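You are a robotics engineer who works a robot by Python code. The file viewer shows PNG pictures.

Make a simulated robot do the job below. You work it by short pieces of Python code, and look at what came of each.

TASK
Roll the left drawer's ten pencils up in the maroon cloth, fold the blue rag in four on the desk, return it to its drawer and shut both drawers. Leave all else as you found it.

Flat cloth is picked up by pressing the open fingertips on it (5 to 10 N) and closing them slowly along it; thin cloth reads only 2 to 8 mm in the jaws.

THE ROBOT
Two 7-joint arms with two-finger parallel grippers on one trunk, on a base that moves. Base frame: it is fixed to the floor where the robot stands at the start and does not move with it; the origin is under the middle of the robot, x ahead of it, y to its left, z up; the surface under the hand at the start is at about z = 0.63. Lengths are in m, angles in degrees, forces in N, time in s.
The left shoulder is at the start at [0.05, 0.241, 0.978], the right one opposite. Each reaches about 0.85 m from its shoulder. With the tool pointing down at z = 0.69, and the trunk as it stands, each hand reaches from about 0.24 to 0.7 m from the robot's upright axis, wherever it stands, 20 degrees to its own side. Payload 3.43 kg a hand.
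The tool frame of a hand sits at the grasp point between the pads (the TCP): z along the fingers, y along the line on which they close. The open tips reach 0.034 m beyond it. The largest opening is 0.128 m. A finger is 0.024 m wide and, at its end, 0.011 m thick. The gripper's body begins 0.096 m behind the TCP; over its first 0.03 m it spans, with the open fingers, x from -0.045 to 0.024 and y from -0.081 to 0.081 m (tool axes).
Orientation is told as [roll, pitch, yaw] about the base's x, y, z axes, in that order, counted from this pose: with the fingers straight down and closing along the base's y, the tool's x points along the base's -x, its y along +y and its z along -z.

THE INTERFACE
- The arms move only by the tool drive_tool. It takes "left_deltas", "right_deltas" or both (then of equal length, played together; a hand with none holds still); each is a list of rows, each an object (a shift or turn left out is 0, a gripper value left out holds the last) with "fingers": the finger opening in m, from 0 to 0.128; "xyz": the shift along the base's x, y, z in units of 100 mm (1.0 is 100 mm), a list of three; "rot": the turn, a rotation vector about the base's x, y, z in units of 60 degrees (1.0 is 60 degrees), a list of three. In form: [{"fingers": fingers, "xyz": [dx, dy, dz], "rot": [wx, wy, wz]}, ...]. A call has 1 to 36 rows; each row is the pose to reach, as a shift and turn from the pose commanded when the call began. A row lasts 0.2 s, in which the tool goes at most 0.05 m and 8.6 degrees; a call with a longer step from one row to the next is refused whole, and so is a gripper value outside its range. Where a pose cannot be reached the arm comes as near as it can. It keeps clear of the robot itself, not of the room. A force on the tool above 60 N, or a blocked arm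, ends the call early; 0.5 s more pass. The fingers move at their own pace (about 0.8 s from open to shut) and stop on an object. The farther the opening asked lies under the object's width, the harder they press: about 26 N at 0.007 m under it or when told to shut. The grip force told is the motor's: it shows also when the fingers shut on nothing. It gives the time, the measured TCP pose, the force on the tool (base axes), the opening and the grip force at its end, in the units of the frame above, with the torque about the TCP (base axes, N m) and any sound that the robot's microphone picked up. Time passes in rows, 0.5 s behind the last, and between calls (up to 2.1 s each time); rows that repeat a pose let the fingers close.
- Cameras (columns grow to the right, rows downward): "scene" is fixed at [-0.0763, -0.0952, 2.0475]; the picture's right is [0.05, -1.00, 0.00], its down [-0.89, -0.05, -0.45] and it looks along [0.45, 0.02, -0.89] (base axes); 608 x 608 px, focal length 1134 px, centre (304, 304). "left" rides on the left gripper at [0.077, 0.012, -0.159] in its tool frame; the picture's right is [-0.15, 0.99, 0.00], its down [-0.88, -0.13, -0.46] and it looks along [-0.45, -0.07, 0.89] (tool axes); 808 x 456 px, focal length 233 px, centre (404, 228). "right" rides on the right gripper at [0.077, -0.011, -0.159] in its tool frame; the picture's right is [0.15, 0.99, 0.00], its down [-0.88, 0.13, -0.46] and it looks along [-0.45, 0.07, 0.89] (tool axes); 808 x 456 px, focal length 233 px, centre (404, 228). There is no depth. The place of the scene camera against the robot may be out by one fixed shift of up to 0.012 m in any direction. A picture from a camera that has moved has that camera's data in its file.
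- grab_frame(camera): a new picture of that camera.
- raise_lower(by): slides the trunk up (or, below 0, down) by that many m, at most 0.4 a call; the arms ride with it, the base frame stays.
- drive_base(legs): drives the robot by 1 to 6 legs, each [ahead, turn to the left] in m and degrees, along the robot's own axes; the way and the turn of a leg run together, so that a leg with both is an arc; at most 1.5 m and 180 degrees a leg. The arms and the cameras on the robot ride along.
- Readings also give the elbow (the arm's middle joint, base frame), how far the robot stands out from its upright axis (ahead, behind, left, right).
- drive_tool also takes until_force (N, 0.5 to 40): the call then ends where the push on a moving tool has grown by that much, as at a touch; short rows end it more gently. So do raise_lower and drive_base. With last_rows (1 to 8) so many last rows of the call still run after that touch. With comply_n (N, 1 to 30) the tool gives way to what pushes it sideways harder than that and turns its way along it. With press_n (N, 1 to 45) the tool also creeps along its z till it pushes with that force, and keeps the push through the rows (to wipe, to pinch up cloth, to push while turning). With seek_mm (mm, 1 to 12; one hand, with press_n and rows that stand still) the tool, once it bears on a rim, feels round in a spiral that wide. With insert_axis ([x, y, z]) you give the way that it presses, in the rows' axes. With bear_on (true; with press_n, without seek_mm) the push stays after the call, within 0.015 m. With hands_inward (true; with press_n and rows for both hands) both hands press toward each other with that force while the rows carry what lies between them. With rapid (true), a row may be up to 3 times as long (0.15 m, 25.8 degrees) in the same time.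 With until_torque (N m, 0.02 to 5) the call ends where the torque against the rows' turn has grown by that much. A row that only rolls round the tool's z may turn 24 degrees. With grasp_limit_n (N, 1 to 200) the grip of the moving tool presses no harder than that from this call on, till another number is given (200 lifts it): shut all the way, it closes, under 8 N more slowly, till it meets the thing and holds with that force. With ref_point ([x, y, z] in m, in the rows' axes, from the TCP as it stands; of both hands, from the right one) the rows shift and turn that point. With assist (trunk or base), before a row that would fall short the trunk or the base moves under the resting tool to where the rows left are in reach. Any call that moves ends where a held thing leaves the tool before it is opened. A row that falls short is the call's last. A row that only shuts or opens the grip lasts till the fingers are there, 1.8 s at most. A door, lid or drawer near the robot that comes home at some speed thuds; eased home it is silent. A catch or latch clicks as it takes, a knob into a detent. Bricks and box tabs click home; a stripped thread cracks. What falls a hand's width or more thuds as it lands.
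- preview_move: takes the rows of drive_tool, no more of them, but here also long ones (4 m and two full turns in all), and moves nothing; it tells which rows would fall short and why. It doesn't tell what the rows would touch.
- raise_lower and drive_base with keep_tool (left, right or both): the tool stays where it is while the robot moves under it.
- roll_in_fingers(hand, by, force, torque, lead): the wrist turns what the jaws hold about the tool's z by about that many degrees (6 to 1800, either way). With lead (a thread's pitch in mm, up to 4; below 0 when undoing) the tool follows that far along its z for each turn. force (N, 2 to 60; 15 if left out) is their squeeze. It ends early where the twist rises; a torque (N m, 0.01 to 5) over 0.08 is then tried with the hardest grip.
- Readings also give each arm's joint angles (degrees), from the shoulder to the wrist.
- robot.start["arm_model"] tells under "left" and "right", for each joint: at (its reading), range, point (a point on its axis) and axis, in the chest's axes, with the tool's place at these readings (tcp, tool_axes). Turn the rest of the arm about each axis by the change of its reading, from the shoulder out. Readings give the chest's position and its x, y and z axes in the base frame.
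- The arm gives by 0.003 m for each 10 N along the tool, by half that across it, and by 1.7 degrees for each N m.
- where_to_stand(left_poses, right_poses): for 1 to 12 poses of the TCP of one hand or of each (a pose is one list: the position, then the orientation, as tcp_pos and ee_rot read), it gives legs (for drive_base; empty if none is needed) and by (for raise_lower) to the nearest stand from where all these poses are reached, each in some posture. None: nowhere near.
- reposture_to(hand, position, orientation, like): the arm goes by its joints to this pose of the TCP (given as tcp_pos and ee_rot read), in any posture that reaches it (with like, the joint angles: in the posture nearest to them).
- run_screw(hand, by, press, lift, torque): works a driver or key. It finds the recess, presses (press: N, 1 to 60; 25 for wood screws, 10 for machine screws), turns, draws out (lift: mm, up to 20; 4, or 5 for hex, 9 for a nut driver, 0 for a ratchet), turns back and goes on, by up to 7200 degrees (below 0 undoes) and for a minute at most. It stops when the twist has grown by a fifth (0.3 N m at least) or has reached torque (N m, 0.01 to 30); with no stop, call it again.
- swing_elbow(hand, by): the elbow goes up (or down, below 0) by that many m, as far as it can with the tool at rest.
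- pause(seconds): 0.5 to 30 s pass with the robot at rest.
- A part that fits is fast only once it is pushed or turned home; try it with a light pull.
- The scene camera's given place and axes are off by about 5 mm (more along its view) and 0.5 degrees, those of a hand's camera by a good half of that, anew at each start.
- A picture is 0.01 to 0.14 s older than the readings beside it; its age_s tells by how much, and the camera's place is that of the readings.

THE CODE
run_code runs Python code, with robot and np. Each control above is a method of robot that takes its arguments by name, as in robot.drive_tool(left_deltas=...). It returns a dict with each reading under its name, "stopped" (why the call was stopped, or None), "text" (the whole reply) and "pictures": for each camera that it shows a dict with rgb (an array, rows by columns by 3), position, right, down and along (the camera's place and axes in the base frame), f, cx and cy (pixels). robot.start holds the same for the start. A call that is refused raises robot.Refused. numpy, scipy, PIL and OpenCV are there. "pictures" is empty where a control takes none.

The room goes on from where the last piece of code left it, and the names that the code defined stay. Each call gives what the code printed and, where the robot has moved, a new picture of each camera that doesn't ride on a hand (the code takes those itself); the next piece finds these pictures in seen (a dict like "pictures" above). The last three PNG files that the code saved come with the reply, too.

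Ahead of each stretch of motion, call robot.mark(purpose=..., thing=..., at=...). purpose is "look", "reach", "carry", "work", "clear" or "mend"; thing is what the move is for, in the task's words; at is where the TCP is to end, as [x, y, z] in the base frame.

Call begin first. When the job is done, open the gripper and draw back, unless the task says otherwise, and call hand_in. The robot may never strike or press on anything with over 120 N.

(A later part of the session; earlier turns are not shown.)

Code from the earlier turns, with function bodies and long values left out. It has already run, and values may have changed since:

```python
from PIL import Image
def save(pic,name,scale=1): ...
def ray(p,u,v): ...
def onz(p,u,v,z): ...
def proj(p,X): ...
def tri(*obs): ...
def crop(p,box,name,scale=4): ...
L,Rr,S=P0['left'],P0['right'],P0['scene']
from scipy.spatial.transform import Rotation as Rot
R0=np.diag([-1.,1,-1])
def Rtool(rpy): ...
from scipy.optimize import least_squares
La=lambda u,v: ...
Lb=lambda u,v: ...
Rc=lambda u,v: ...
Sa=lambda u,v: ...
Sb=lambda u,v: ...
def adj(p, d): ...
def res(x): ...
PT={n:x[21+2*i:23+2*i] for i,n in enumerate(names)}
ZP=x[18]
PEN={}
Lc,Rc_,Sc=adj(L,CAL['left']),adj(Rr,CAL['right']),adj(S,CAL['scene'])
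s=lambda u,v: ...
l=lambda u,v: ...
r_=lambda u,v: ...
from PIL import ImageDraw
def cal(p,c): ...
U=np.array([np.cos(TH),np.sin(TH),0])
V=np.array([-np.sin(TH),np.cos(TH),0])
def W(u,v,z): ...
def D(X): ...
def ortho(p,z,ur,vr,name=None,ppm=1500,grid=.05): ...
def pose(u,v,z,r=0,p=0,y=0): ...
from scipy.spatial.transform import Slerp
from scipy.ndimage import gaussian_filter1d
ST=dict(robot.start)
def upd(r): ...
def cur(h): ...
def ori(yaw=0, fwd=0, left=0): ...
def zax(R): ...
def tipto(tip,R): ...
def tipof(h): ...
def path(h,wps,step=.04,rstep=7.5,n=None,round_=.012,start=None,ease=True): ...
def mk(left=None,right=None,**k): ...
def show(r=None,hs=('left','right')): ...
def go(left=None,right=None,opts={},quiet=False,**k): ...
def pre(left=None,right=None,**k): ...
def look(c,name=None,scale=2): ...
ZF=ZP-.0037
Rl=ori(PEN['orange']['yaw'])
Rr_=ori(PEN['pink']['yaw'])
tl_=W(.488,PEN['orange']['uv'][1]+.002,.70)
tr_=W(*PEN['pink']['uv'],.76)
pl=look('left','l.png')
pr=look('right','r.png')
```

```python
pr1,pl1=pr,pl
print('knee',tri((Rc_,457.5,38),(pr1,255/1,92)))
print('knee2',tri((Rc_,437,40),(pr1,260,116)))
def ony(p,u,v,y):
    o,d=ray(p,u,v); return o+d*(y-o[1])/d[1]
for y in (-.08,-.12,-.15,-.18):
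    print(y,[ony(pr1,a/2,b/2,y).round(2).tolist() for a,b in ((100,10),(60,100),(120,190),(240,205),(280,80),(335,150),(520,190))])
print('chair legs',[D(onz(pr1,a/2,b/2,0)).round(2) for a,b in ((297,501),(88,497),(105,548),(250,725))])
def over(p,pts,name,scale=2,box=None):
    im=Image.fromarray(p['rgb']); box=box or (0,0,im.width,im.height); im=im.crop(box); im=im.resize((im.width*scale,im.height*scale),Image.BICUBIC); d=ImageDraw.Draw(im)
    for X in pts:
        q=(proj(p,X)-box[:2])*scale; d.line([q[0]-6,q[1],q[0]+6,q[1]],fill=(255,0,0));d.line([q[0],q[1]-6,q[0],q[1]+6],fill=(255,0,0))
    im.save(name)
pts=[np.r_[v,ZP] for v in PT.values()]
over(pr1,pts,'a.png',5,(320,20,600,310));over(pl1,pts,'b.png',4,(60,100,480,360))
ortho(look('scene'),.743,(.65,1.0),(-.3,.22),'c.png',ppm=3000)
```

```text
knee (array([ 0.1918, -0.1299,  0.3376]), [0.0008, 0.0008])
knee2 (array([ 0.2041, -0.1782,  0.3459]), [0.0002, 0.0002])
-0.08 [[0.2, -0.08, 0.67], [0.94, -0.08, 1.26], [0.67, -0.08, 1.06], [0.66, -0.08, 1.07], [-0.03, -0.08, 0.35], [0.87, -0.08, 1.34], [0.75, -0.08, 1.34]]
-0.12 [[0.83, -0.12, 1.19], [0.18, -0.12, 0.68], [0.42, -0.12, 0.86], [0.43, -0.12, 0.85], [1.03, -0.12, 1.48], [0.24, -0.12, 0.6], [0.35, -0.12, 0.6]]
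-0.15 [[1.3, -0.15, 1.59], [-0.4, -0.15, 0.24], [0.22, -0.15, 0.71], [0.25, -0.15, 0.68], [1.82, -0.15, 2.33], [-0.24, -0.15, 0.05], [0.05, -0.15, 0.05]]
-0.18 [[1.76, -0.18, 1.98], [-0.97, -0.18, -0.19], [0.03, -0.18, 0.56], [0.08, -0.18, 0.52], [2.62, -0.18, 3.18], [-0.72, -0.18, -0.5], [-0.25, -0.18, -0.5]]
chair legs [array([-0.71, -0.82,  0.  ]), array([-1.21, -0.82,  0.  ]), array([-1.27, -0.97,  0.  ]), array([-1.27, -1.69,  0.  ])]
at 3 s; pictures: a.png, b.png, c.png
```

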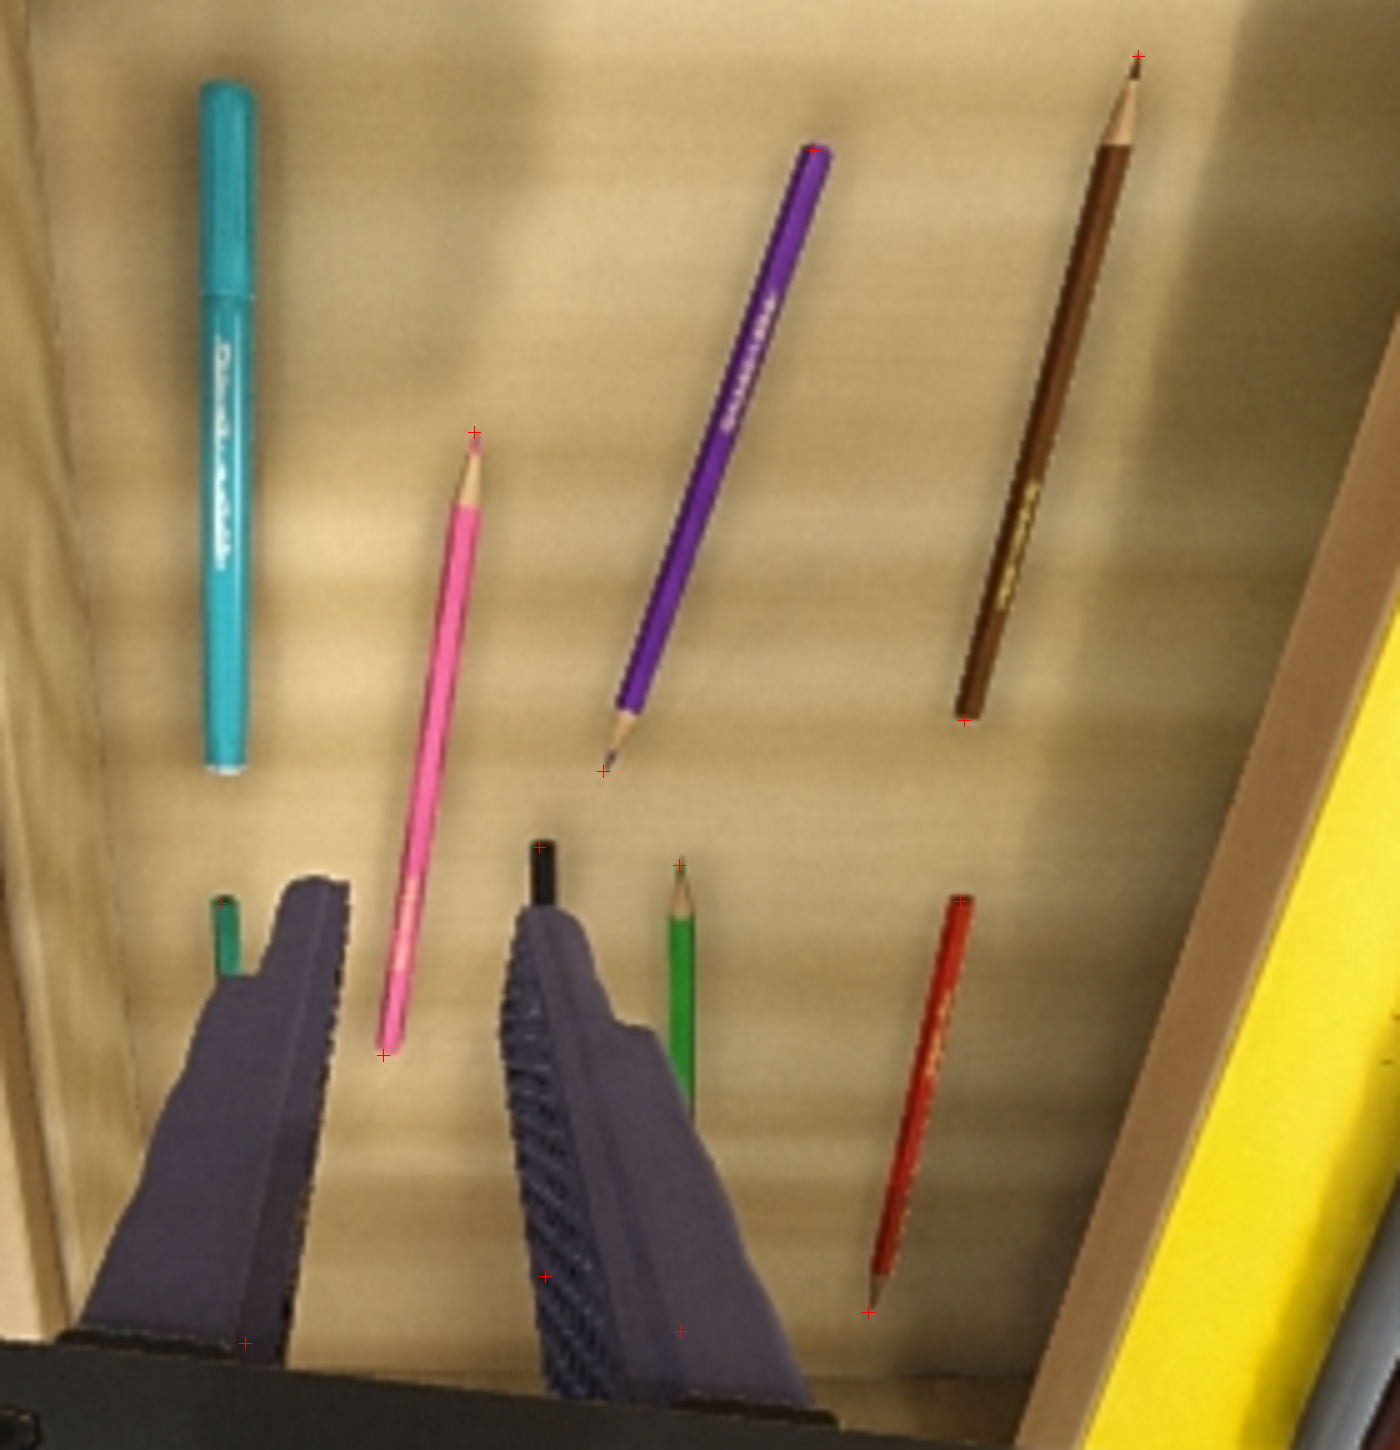

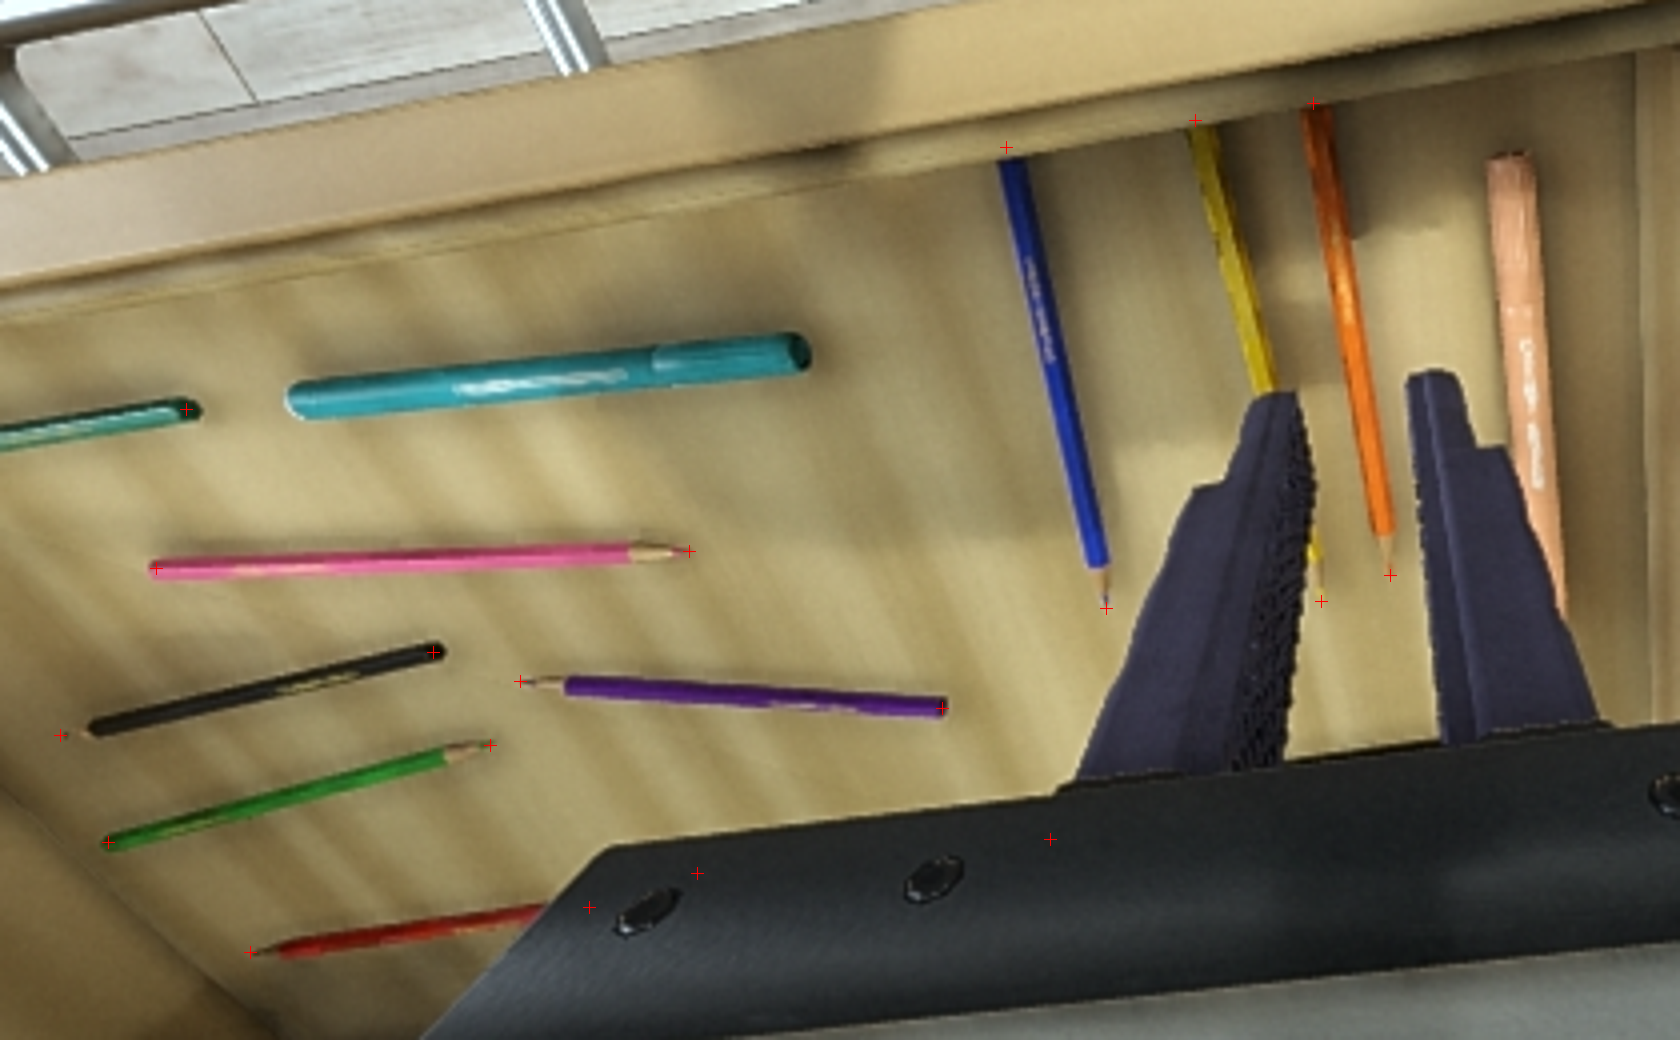

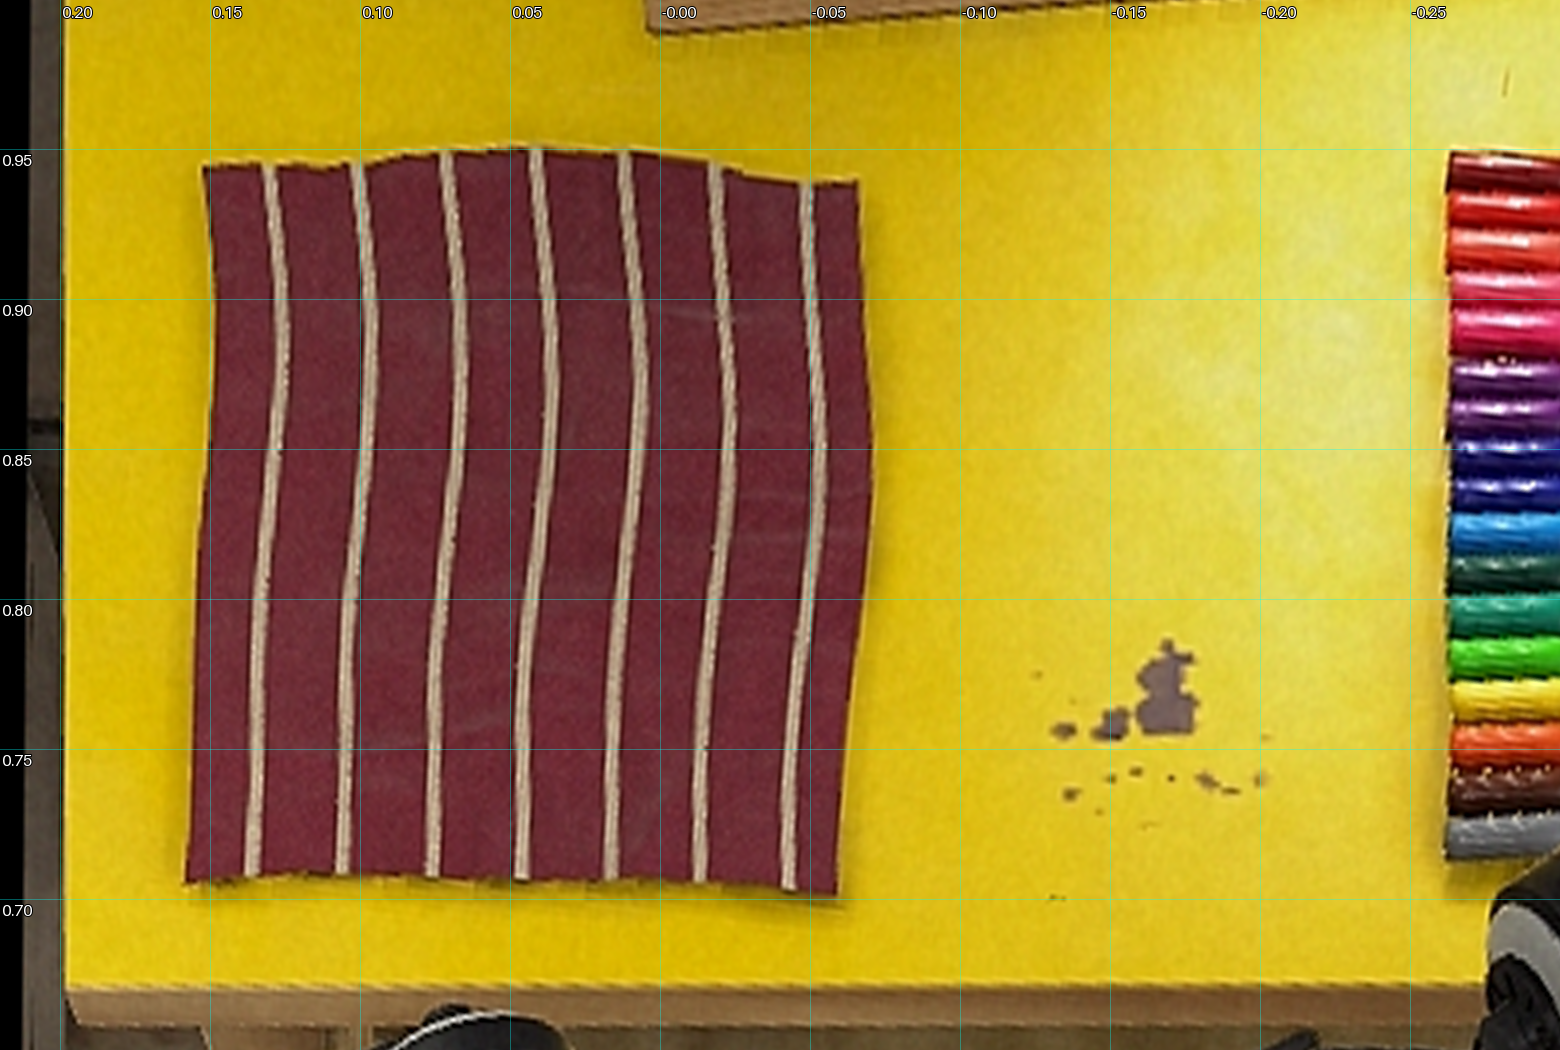

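```python
def gp(n,off=0):
    a=np.radians(PEN[n]['yaw']); return PEN[n]['uv']+off*np.array([np.cos(a),np.sin(a)])
def P7(tip,R): return tipto(tip,R).round(4).tolist()+R.as_euler('xyz',degrees=True).round(1).tolist()
Rl=ori(PEN['orange']['yaw']);Rr_=ori(PEN['pink']['yaw'])
gl=gp('orange')+[0,.0015];gr=gp('pink',.02)
robot.mark(purpose='reach',thing='orange and pink pencils',at=tipto(W(*gr,ZF),Rr_).tolist())
r=go(left=[(tipto(W(*gl,.665),Rl),Rl),(tipto(W(*gl,.639),Rl),Rl)],right=[(tipto(W(*gr,.675),Rr_),Rr_),(tipto(W(*gr,.639),Rr_),Rr_)],step=.03)
r=go(left=[(tipto(W(*gl,.628),Rl),Rl)],right=[(tipto(W(*gr,.628),Rr_),Rr_)],step=.002,ease=False,opts=dict(until_force=5))
pl=look('left');pr=look('right')
crop(pl,(304,120,504,300),'l.png',5);crop(pr,(304,120,504,300),'r.png',5)
```

```text
left tip(uvz) [0.4933 0.03   0.6391] rot [0.0, 0.0, 9.7] F [0.1, 0.1, 3.4] w 0.0224 g 0.1 elbow [0.321, 0.37, 0.899] q [73.1, 28.2, -79.3, 91.7, 75.1, -92.8, 71.5]
right tip(uvz) [ 0.5082 -0.2918  0.6397] rot [-0.2, 0.3, -86.8] F [-1.8, 0.3, 0.9] w 0.028 g 0.1 elbow [0.327, -0.38, 0.996] q [95.3, 30.0, -112.1, 75.0, -79.8, 72.5, -50.7]
["left joints allow a turn about the tool's z of: [240.0, -100.0]", "right joints allow a turn about the tool's z of: [230.0, -120.0]"] t 5.2 base [-0.0007, -0.0006, 0.0] chest z 0.9782
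left tip(uvz) [0.4942 0.0307 0.6301] rot [0.0, 0.0, 9.8] F [-0.2, 0.2, 5.3] w 0.0224 g 0.0 elbow [0.321, 0.371, 0.9] q [73.3, 28.3, -81.1, 91.0, 75.4, -91.0, 71.2]
right tip(uvz) [ 0.508  -0.292   0.6299] rot [0.2, 0.0, -87.2] F [-1.8, 0.3, 2.8] w 0.028 g 0.0 elbow [0.328, -0.378, 0.996] q [95.5, 29.5, -114.4, 75.0, -79.4, 70.3, -50.1]
["left joints allow a turn about the tool's z of: [240.0, -100.0]", "right joints allow a turn about the tool's z of: [230.0, -120.0]"] t 6.8 base [-0.0007, -0.0006, 0.0] chest z 0.978
at 7 s; pictures: scene, l.png, r.png
```

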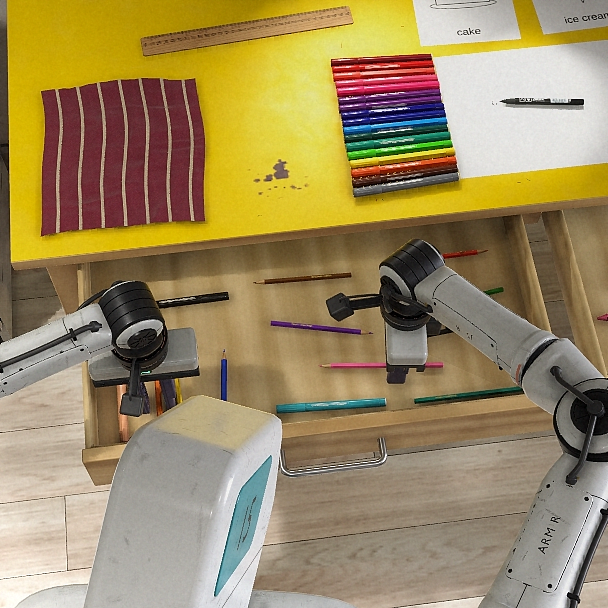

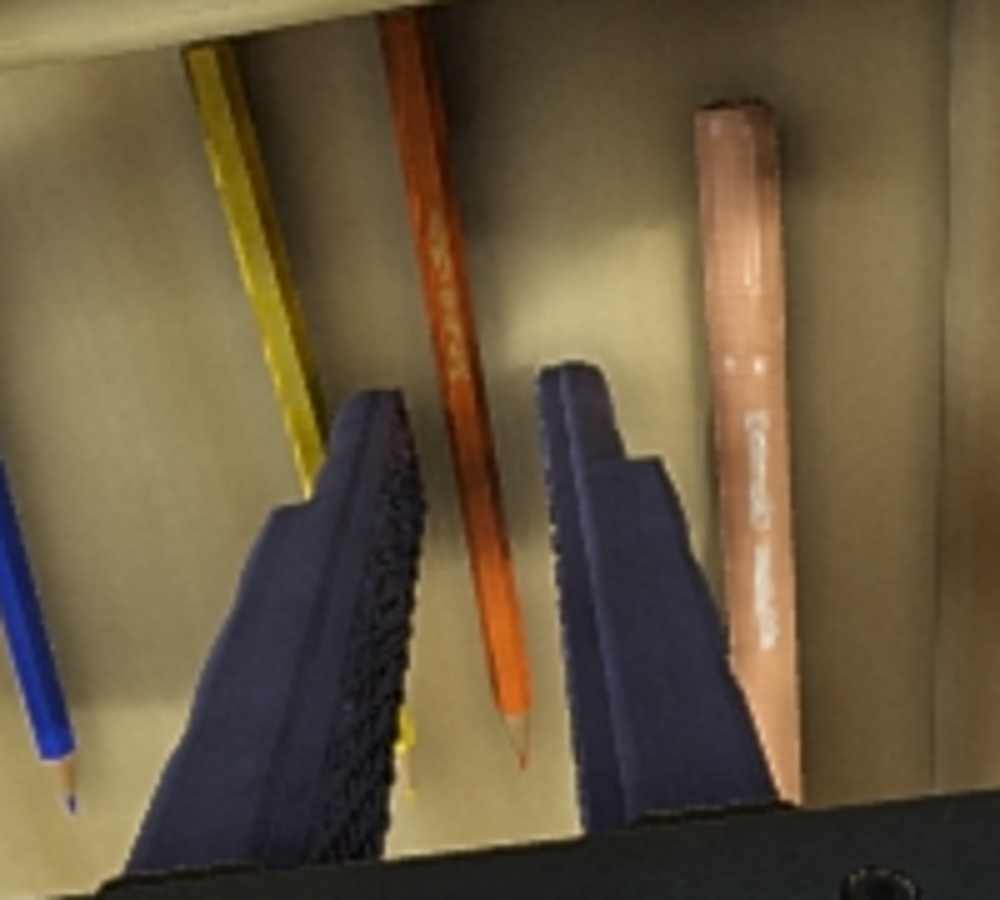

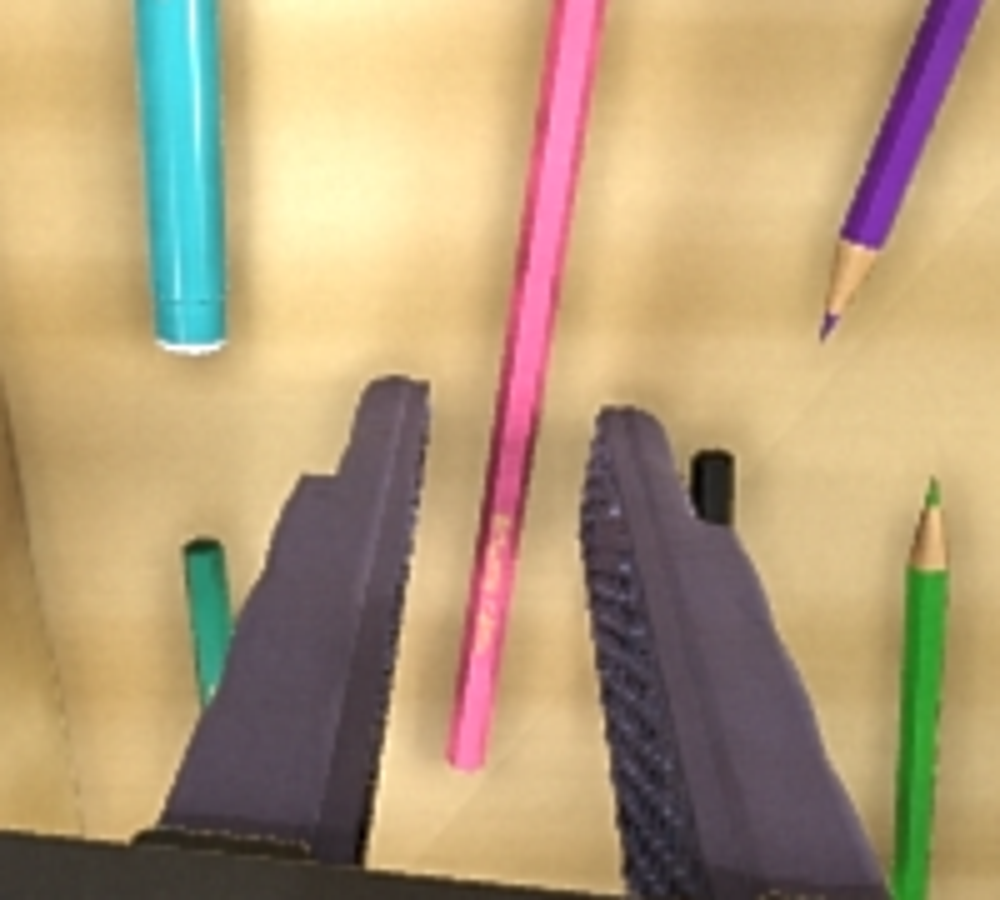

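```python
ZF=.630
rows=[{'xyz':[0,0,.025],'fingers':0.0},{'xyz':[0,0,.025],'fingers':0.0},{'xyz':[0,0,.025],'fingers':0.0}]
r=upd(robot.drive_tool(left_deltas=rows,right_deltas=rows));show(r)
lp=[P7(W(*gp('yellow'),ZF),ori(2)),P7(W(*gp('blue'),ZF),ori(-6)),P7(W(.82,.045,.76),ori(-90)),P7(W(.72,.12,.74),ori(-90))]
rp=[P7(W(*gp('dgreen'),ZF),ori(-90)),P7(W(*gp('red'),ZF),ori(-90,15)),P7(W(*gp('purple'),ZF),ori(-104)),P7(W(.82,.02,.76),ori(-90,8)),P7(W(.72,-.03,.74),ori(-90))]
print(robot.where_to_stand(left_poses=lp,right_poses=rp)['text'])
```

```text
left tip(uvz) [0.4942 0.0309 0.6309] rot [-0.1, 0.0, 9.5] F [-0.3, -0.1, 1.4] w 0.0064 g 25.6 elbow [0.321, 0.371, 0.9] q [73.4, 28.4, -81.0, 91.2, 75.5, -91.1, 71.0]
right tip(uvz) [ 0.508  -0.292   0.6298] rot [0.2, 0.0, -87.2] F [-1.3, 0.1, 0.1] w 0.0064 g 26.0 elbow [0.328, -0.378, 0.996] q [95.5, 29.5, -114.4, 75.1, -79.4, 70.4, -50.0]
["left joints allow a turn about the tool's z of: [240.0, -100.0]", "right joints allow a turn about the tool's z of: [230.0, -120.0]"] t 7.5 base [-0.0007, -0.0006, 0.0] chest z 0.9778
legs: [[0.0, 33.7], [0.2704, 0.0], [0.0, -33.7]]
by: 0.0
at 8 s; pictures: scene
```

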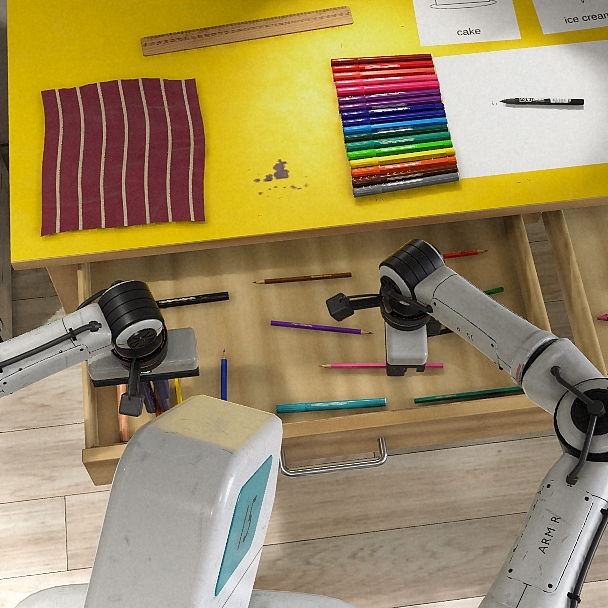

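```python
AM=robot.start['arm_model']
def fk(h,q):
    m=AM[h];R=np.eye(3);t=np.zeros(3);pts=[]
    for i in range(7):
        a=np.array(m['axis'][i]);a=a/np.linalg.norm(a);p=np.array(m['point'][i]);pts.append(R@p+t)
        Ri=Rot.from_rotvec(a*np.radians(q[i]-m['at'][i])).as_matrix()
        t=R@(p-Ri@p)+t;R=R@Ri
    return R@np.array(m['tcp'])+t,R@np.array(m['tool_axes']).T,pts
def ik(h,p,R,stand,q0=None,cz=.978):
    # stand: u,v,heading relative to the desk
    C=Rot.from_euler('z',stand[2]+10,degrees=True).as_matrix();o=W(stand[0],stand[1],cz)
    pc=C.T@(p-o);Rc=C.T@R.as_matrix()@R0;rg=np.array(AM[h]['range']);q0=np.array(ST[h+'_joint angles'] if q0 is None else q0,float)
    def f(q):
        a,b,_=fk(h,q);return np.r_[(a-pc)*1000,Rot.from_matrix(b@Rc.T).as_rotvec()*300,(q-q0)*.002]
    s_=least_squares(f,np.clip(q0,rg[:,0]+3.1,rg[:,1]-3.1),bounds=(rg[:,0]+3,rg[:,1]-3),max_nfev=60)
    return s_.x.round(0),round(float(np.linalg.norm(s_.fun[:6])),1),D(C@fk(h,s_.x)[2][3]+o).round(2)
for h in ('left','right'):
    print(fk(h,ST[h+'_joint angles'])[0]+ST['chest position'],ST[h+'_tcp_pos'])
    print([ (e,round(float(np.linalg.norm(np.subtract(*[fk(h,[80,20,-80,e,80,-90,0])[2][i] for i in (5,1)]))),4)) for e in (2,10,20,30,40)])
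TL={'yellow':(W(*gp('yellow'),ZF),ori(2)),'blue':(W(*gp('blue'),ZF),ori(-6)),'place':(W(.82,.045,.76),ori(-90)),'pinch':(W(.72,.125,.74),ori(-90)),'land':(W(.845,.125,.75),ori(-90))}
TR={'dgreen':(W(*gp('dgreen'),ZF),ori(-90)),'red':(W(*gp('red'),ZF),ori(-90,15)),'purple':(W(*gp('purple'),ZF),ori(-104)),'place':(W(.82,.02,.76),ori(-90)),'pinch':(W(.72,-.035,.74),ori(-90)),'land':(W(.845,-.035,.75),ori(-90))}
for stand in ((.23,-.04,5),(.24,0,0),(.24,.04,0),(.25,.1,-10)):
    print(stand)
    for h,T in (('left',TL),('right',TR)):
        for k,(t,R) in T.items(): print('  ',h,k,*ik(h,tipto(t,R),R,stand))
```

```text
[0.48149238 0.11628818 0.66551146] [0.4813, 0.1163, 0.6649]
[(2, 0.6106), (10, 0.6112), (20, 0.6077), (30, 0.5996), (40, 0.5869)]
[ 0.55079602 -0.19991343  0.6634711 ] [0.5509, -0.1994, 0.6638]
[(2, 0.6106), (10, 0.6112), (20, 0.6077), (30, 0.5996), (40, 0.5869)]
(0.23, -0.04, 5)
   left yellow [ 69.  17. -89. 124.  70. -97. 103.] 0.0 [0.53 0.3  0.87]
   left blue [ 68.   5. -89. 116.  70. -98.  98.] 0.0 [0.55 0.24 0.86]
   left place [ 93.  -1. -83.  41.  86. -97. -53.] 0.0 [0.57 0.21 1.  ]
   left pinch [ 90.  28. -84.  87.  90. -96. -36.] 0.0 [0.53 0.36 0.98]
   left land [ 94.   5. -88.  36.  90. -94. -64.] 0.0 [0.57 0.24 1.  ]
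   right dgreen [  19.  112.  -54.  141. -100.   54.  -46.] 28.9 [ 0.31 -0.57  1.08]
   right red [  97.   83. -116.  124. -112.   64.  -39.] 0.0 [ 0.39 -0.57  0.98]
   right purple [  98.   50. -117.  130.  -99.   71.    9.] 0.0 [ 0.53 -0.48  1.  ]
   right place [ 100.  -10. -105.   30.  -71.   90.  -46.] 0.0 [ 0.59 -0.17  1.02]
   right pinch [ 105.   14. -105.   83.  -74.   81.  -20.] 0.0 [ 0.6  -0.31  1.05]
   right land [  99.   -3. -107.   33.  -71.   89.  -50.] 0.0 [ 0.6  -0.21  1.02]
(0.24, 0, 0)
   left yellow [  67.   13.  -88.  123.   69. -100.  110.] 0.0 [0.57 0.29 0.86]
   left blue [ 68.   1. -89. 113.  69. -99. 104.] 0.0 [0.58 0.23 0.86]
   left place [ 92.   5. -82.  51.  86. -98. -44.] 0.0 [0.6  0.25 0.99]
   left pinch [ 87.  30. -80.  94.  88. -99. -27.] 0.0 [0.57 0.38 0.97]
   left land [ 95.  13. -91.  51.  93. -93. -52.] 0.0 [0.6  0.29 1.  ]
   right dgreen [  57.  108.  -84.  141. -103.   67.  -54.] 5.9 [ 0.23 -0.54  1.02]
   right red [  98.   80. -116.  119. -108.   62.  -47.] 0.0 [ 0.36 -0.54  0.98]
   right purple [  99.   51. -117.  129.  -99.   71.    2.] 0.0 [ 0.5  -0.47  1.  ]
   right place [ 100.   -9. -104.   36.  -72.   89.  -47.] 0.0 [ 0.59 -0.17  1.03]
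   right pinch [ 105.   15. -105.   85.  -74.   81.  -23.] 0.0 [ 0.59 -0.3   1.05]
   right land [  99.   -4. -105.   35.  -72.   89.  -53.] 0.0 [ 0.6  -0.2   1.02]
(0.24, 0.04, 0)
   left yellow [  67.    5.  -88.  116.   69. -100.  111.] 0.0 [0.58 0.29 0.86]
   left blue [ 69.  -6. -90. 105.  70. -98. 104.] 0.0 [0.58 0.23 0.87]
   left place [ 93.  -3. -83.  43.  87. -97. -44.] 0.0 [0.6  0.24 1.  ]
   left pinch [ 88.  24. -81.  90.  88. -98. -24.] 0.0 [0.58 0.39 0.97]
   left land [ 92.   7. -84.  45.  87. -96. -51.] 0.0 [0.6  0.3  0.99]
   right dgreen [  90.  114. -109.  137. -104.   77.  -66.] 0.0 [ 0.18 -0.49  0.97]
   right red [  98.   85. -115.  115. -105.   61.  -56.] 0.0 [ 0.34 -0.51  0.98]
   right purple [ 100.   60. -118.  130.  -99.   72.   -6.] 0.0 [ 0.46 -0.46  1.  ]
   right place [ 101.   -0. -103.   46.  -73.   88.  -45.] 0.0 [ 0.59 -0.18  1.03]
   right pinch [ 105.   21. -105.   89.  -75.   81.  -25.] 0.0 [ 0.58 -0.3   1.05]
   right land [ 100.    4. -106.   44.  -72.   87.  -52.] 0.0 [ 0.6  -0.2   1.03]
(0.25, 0.1, -10)
   left yellow [ 68.   2. -89. 113.  69. -99. 121.] 0.0 [0.62 0.27 0.86]
   left blue [ 68.  -8. -88. 100.  69. -99. 110.] 0.0 [0.61 0.22 0.86]
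   left place [ 91.   6. -81.  55.  86. -98. -31.] 0.0 [0.65 0.29 0.99]
   left pinch [  84.   29.  -77.   98.   86. -101.  -12.] 0.0 [0.64 0.41 0.95]
   left land [ 93.  18. -87.  61.  91. -95. -37.] 0.0 [0.65 0.35 0.99]
   right dgreen [  95.  101. -111.  124. -100.   78.  -76.] 0.0 [ 0.16 -0.44  0.97]
   right red [  99.   72. -117.  101.  -96.   57.  -69.] 0.0 [ 0.32 -0.45  0.99]
   right purple [ 101.   55. -119.  122.  -95.   70.  -20.] 0.0 [ 0.4  -0.42  1.  ]
   right place [ 100.   -8. -103.   39.  -73.   89.  -55.] 0.0 [ 0.56 -0.14  1.03]
   right pinch [ 106.   17. -107.   85.  -73.   80.  -35.] 0.0 [ 0.53 -0.27  1.06]
   right land [  98.   -6. -104.   30.  -73.   90.  -65.] 0.0 [ 0.57 -0.15  1.02]
at 8 s; pictures: none, as the robot has not moved
```

```python
print('cabinet foot',[D(onz(pl1,a/2,b/2,0)).round(2) for a,b in ((1000,455),(1385,405),(1460,412),(1610,110))])
print('cab handle',D(tri((Lc,1250/2,339/2),(pl1,1209/2,451/2))[0]),D(tri((Lc,1362/2,308/2),(pl1,1313/2,438/2))[0]))
print('cab seam',D(tri((Lc,1366/2,362/2),(pl1,1311/2,493/2))[0]))
Rl=cur('left')[1];Rr_=cur('right')[1]
robot.mark(purpose='carry',thing='orange and pink pencils',at=tipto(W(.52,0,.81),Rl).tolist())
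r=go(left=[(tipto(W(.50,.031,.68),Rl),Rl),(tipto(W(.51,.02,.74),Rl),Rl),(tipto(W(.53,-.04,.81),ori(-45)),ori(-45))],
     right=[(tipto(W(.508,-.292,.73),Rr_),Rr_),(tipto(W(.49,-.32,.82),ori(-100)),ori(-100))])
pl=look('left','l.png');pr=look('right','r.png')
```

```text
cabinet foot [array([0.92, 0.39, 0.  ]), array([0.93, 1.17, 0.  ]), array([0.97, 1.33, 0.  ]), array([0.46, 1.32, 0.  ])]
cab handle [0.87842943 0.68923333 0.1654    ] [0.88269762 0.86374337 0.162     ]
cab seam [0.9214052  0.78208124 0.2607    ]
left tip(uvz) [ 0.53   -0.0395  0.8103] rot [0.1, -0.1, -34.9] F [0.2, 1.6, -0.3] w 0.0064 g 25.8 elbow [0.356, 0.288, 1.006] q [94.4, 12.3, -77.3, 69.6, 89.2, -104.2, 22.8]
right tip(uvz) [ 0.4897 -0.3205  0.8212] rot [0.1, 0.0, -89.9] F [-1.6, -0.7, -0.4] w 0.0064 g 25.9 elbow [0.293, -0.406, 1.08] q [113.9, 35.5, -107.8, 77.6, -70.5, 90.8, -50.9]
["left joints allow a turn about the tool's z of: [190.0, -150.0]", "right joints allow a turn about the tool's z of: [230.0, -120.0]"] t 10.1 base [-0.0007, -0.0006, 0.0] chest z 0.9782
at 10 s; pictures: scene, l.png, r.png
```

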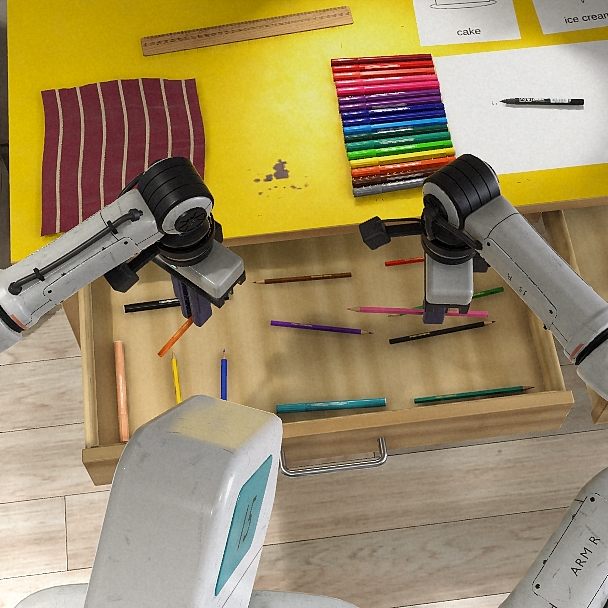

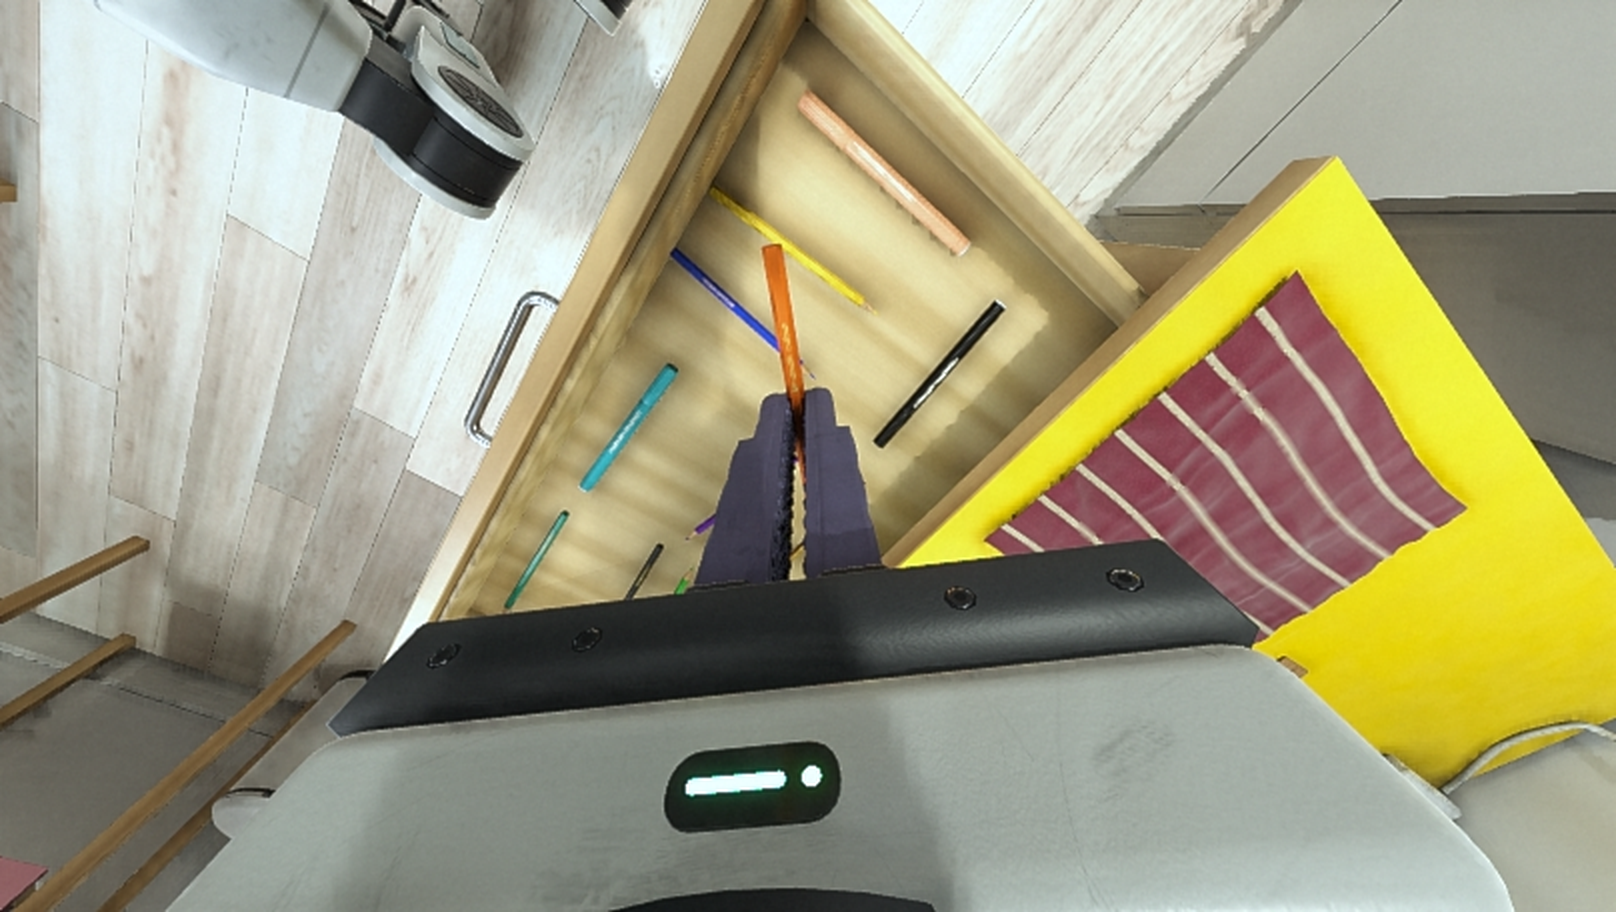

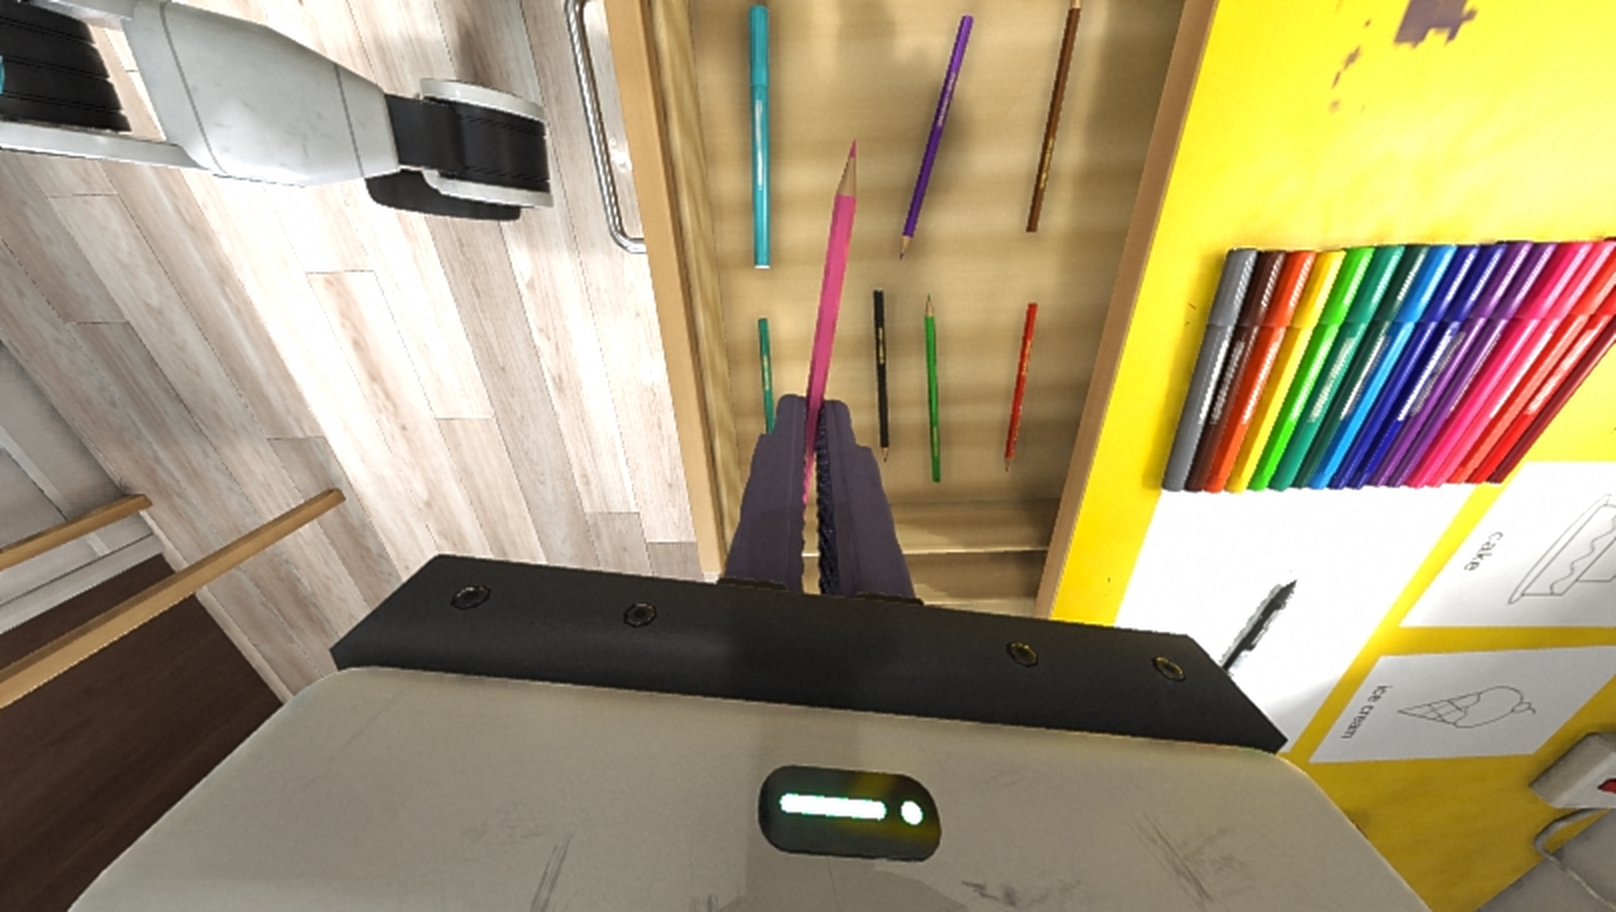

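```python
pl2,pr2=pl,pr
print('bellows',tri((pr2,130/2,128/2),(pr1,32/2,140/2)))
print('thigh seam',tri((pr2,228/2,180/2),(pr1,137/2,196/2)))
print('thigh low seam',tri((pr2,363/2,178/2),(pr1,300/2,201/2)))
print('legs L',[D(onz(pl2,a/2,b/2,0)).round(2) for a,b in ((145,543),(130,642),(350,626),(12,192))])
print('legs R',[D(onz(pr2,a/2,b/2,0)).round(2) for a,b in ((338,497),(146,501))])
print('cloth corners',[D(tri((pl2,a/2,b/2),s(c,d))[0]).round(4) for a,b,c,d in ((1297,271,103,589),(1467,510,104,228),(984,539,513,551))])
print('desk corner',D(tri((pl2,1338/2,157/2),(Sc,11.5,263.5))[0]))
crop(pl2,(470,100,760,330),'a.png',5)
def simlegs(legs,st):
    u,v,h=st;out=[]
    for d,t in legs:
        for i in range(20):
            h+=t/40;u+=d/20*np.cos(np.radians(h));v+=d/20*np.sin(np.radians(h));h+=t/40;out.append((u,v,h))
    return np.array(out)
print(simlegs([[.125,38],[.122,-28]],(0,0,-10))[[19,-1]])
```

```text
bellows (array([-0.0792, -0.1642,  0.5112]), [0.0005, 0.0005])
thigh seam (array([-0.0126, -0.1925,  0.5106]), [0.0021, 0.0021])
thigh low seam (array([ 0.0803, -0.1755,  0.4712]), [0.001, 0.001])
legs L [array([-0.45, -1.63,  0.  ]), array([-0.45, -2.09,  0.  ]), array([ 0.06, -1.63,  0.  ]), array([-0.71, -0.82,  0.  ])]
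legs R [array([-0.72, -0.83,  0.  ]), array([-1.21, -0.82,  0.  ])]
cloth corners [array([0.7044, 0.1581, 0.7454]), array([0.9432, 0.1514, 0.7447]), array([ 0.702 , -0.0593,  0.7433])]
desk corner [0.67092289 0.19769895 0.7421    ]
[[1.21216234e-01 1.91987654e-02 2.80000000e+01]
 [2.38420799e-01 4.84211455e-02 4.21884749e-15]]
at 10 s; pictures: a.png
```

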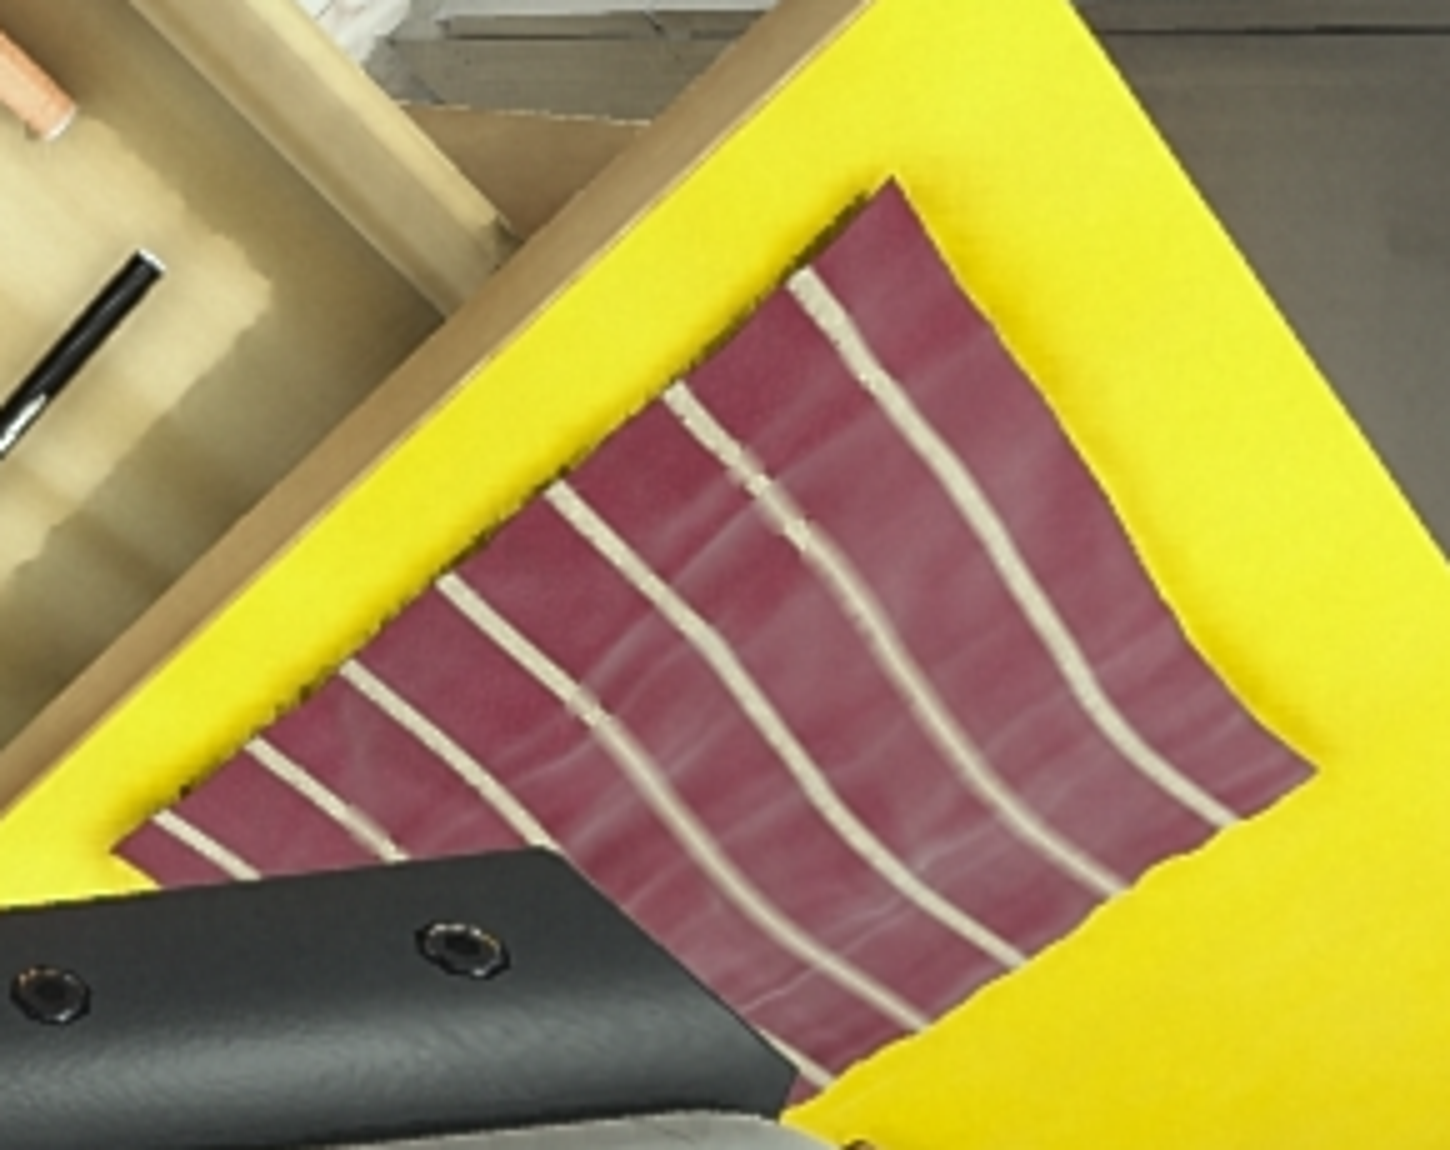

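```python
robot.mark(purpose='carry',thing='orange and pink pencils',at=W(.767,.10,.844).tolist())
r=upd(robot.drive_base(legs=[[.125,38],[.122,-28]]));show(r)
def stand():
    x,y,h=ST['robot x, y, heading'];d=D([x,y,0]);return (round(d[0],4),round(d[1],4),round(h-10,2))
print(stand(),ST['stands out'])
pl=look('left','l.png');pr=look('right','r.png')
```

```text
left tip(uvz) [0.767  0.1043 0.8099] rot [-0.1, 0.1, -25.0] F [0.7, -0.1, -0.3] w 0.0064 g 26.0 elbow [0.525, 0.435, 1.006] q [94.3, 12.1, -77.2, 69.0, 89.2, -104.3, 22.0]
right tip(uvz) [ 0.777  -0.1792  0.8209] rot [0.1, -0.3, -79.6] F [-1.1, -1.2, 0.5] w 0.0064 g 26.5 elbow [0.587, -0.256, 1.08] q [113.9, 35.2, -107.8, 77.5, -70.7, 91.0, -50.8]
[] t 13.9 base [0.2228, 0.0904, 10.5] chest z 0.9782
(np.float64(0.2351), np.float64(0.0503), 0.5) [0.6, 0.28, 0.36, 0.48]
at 14 s; pictures: scene, l.png, r.png
```

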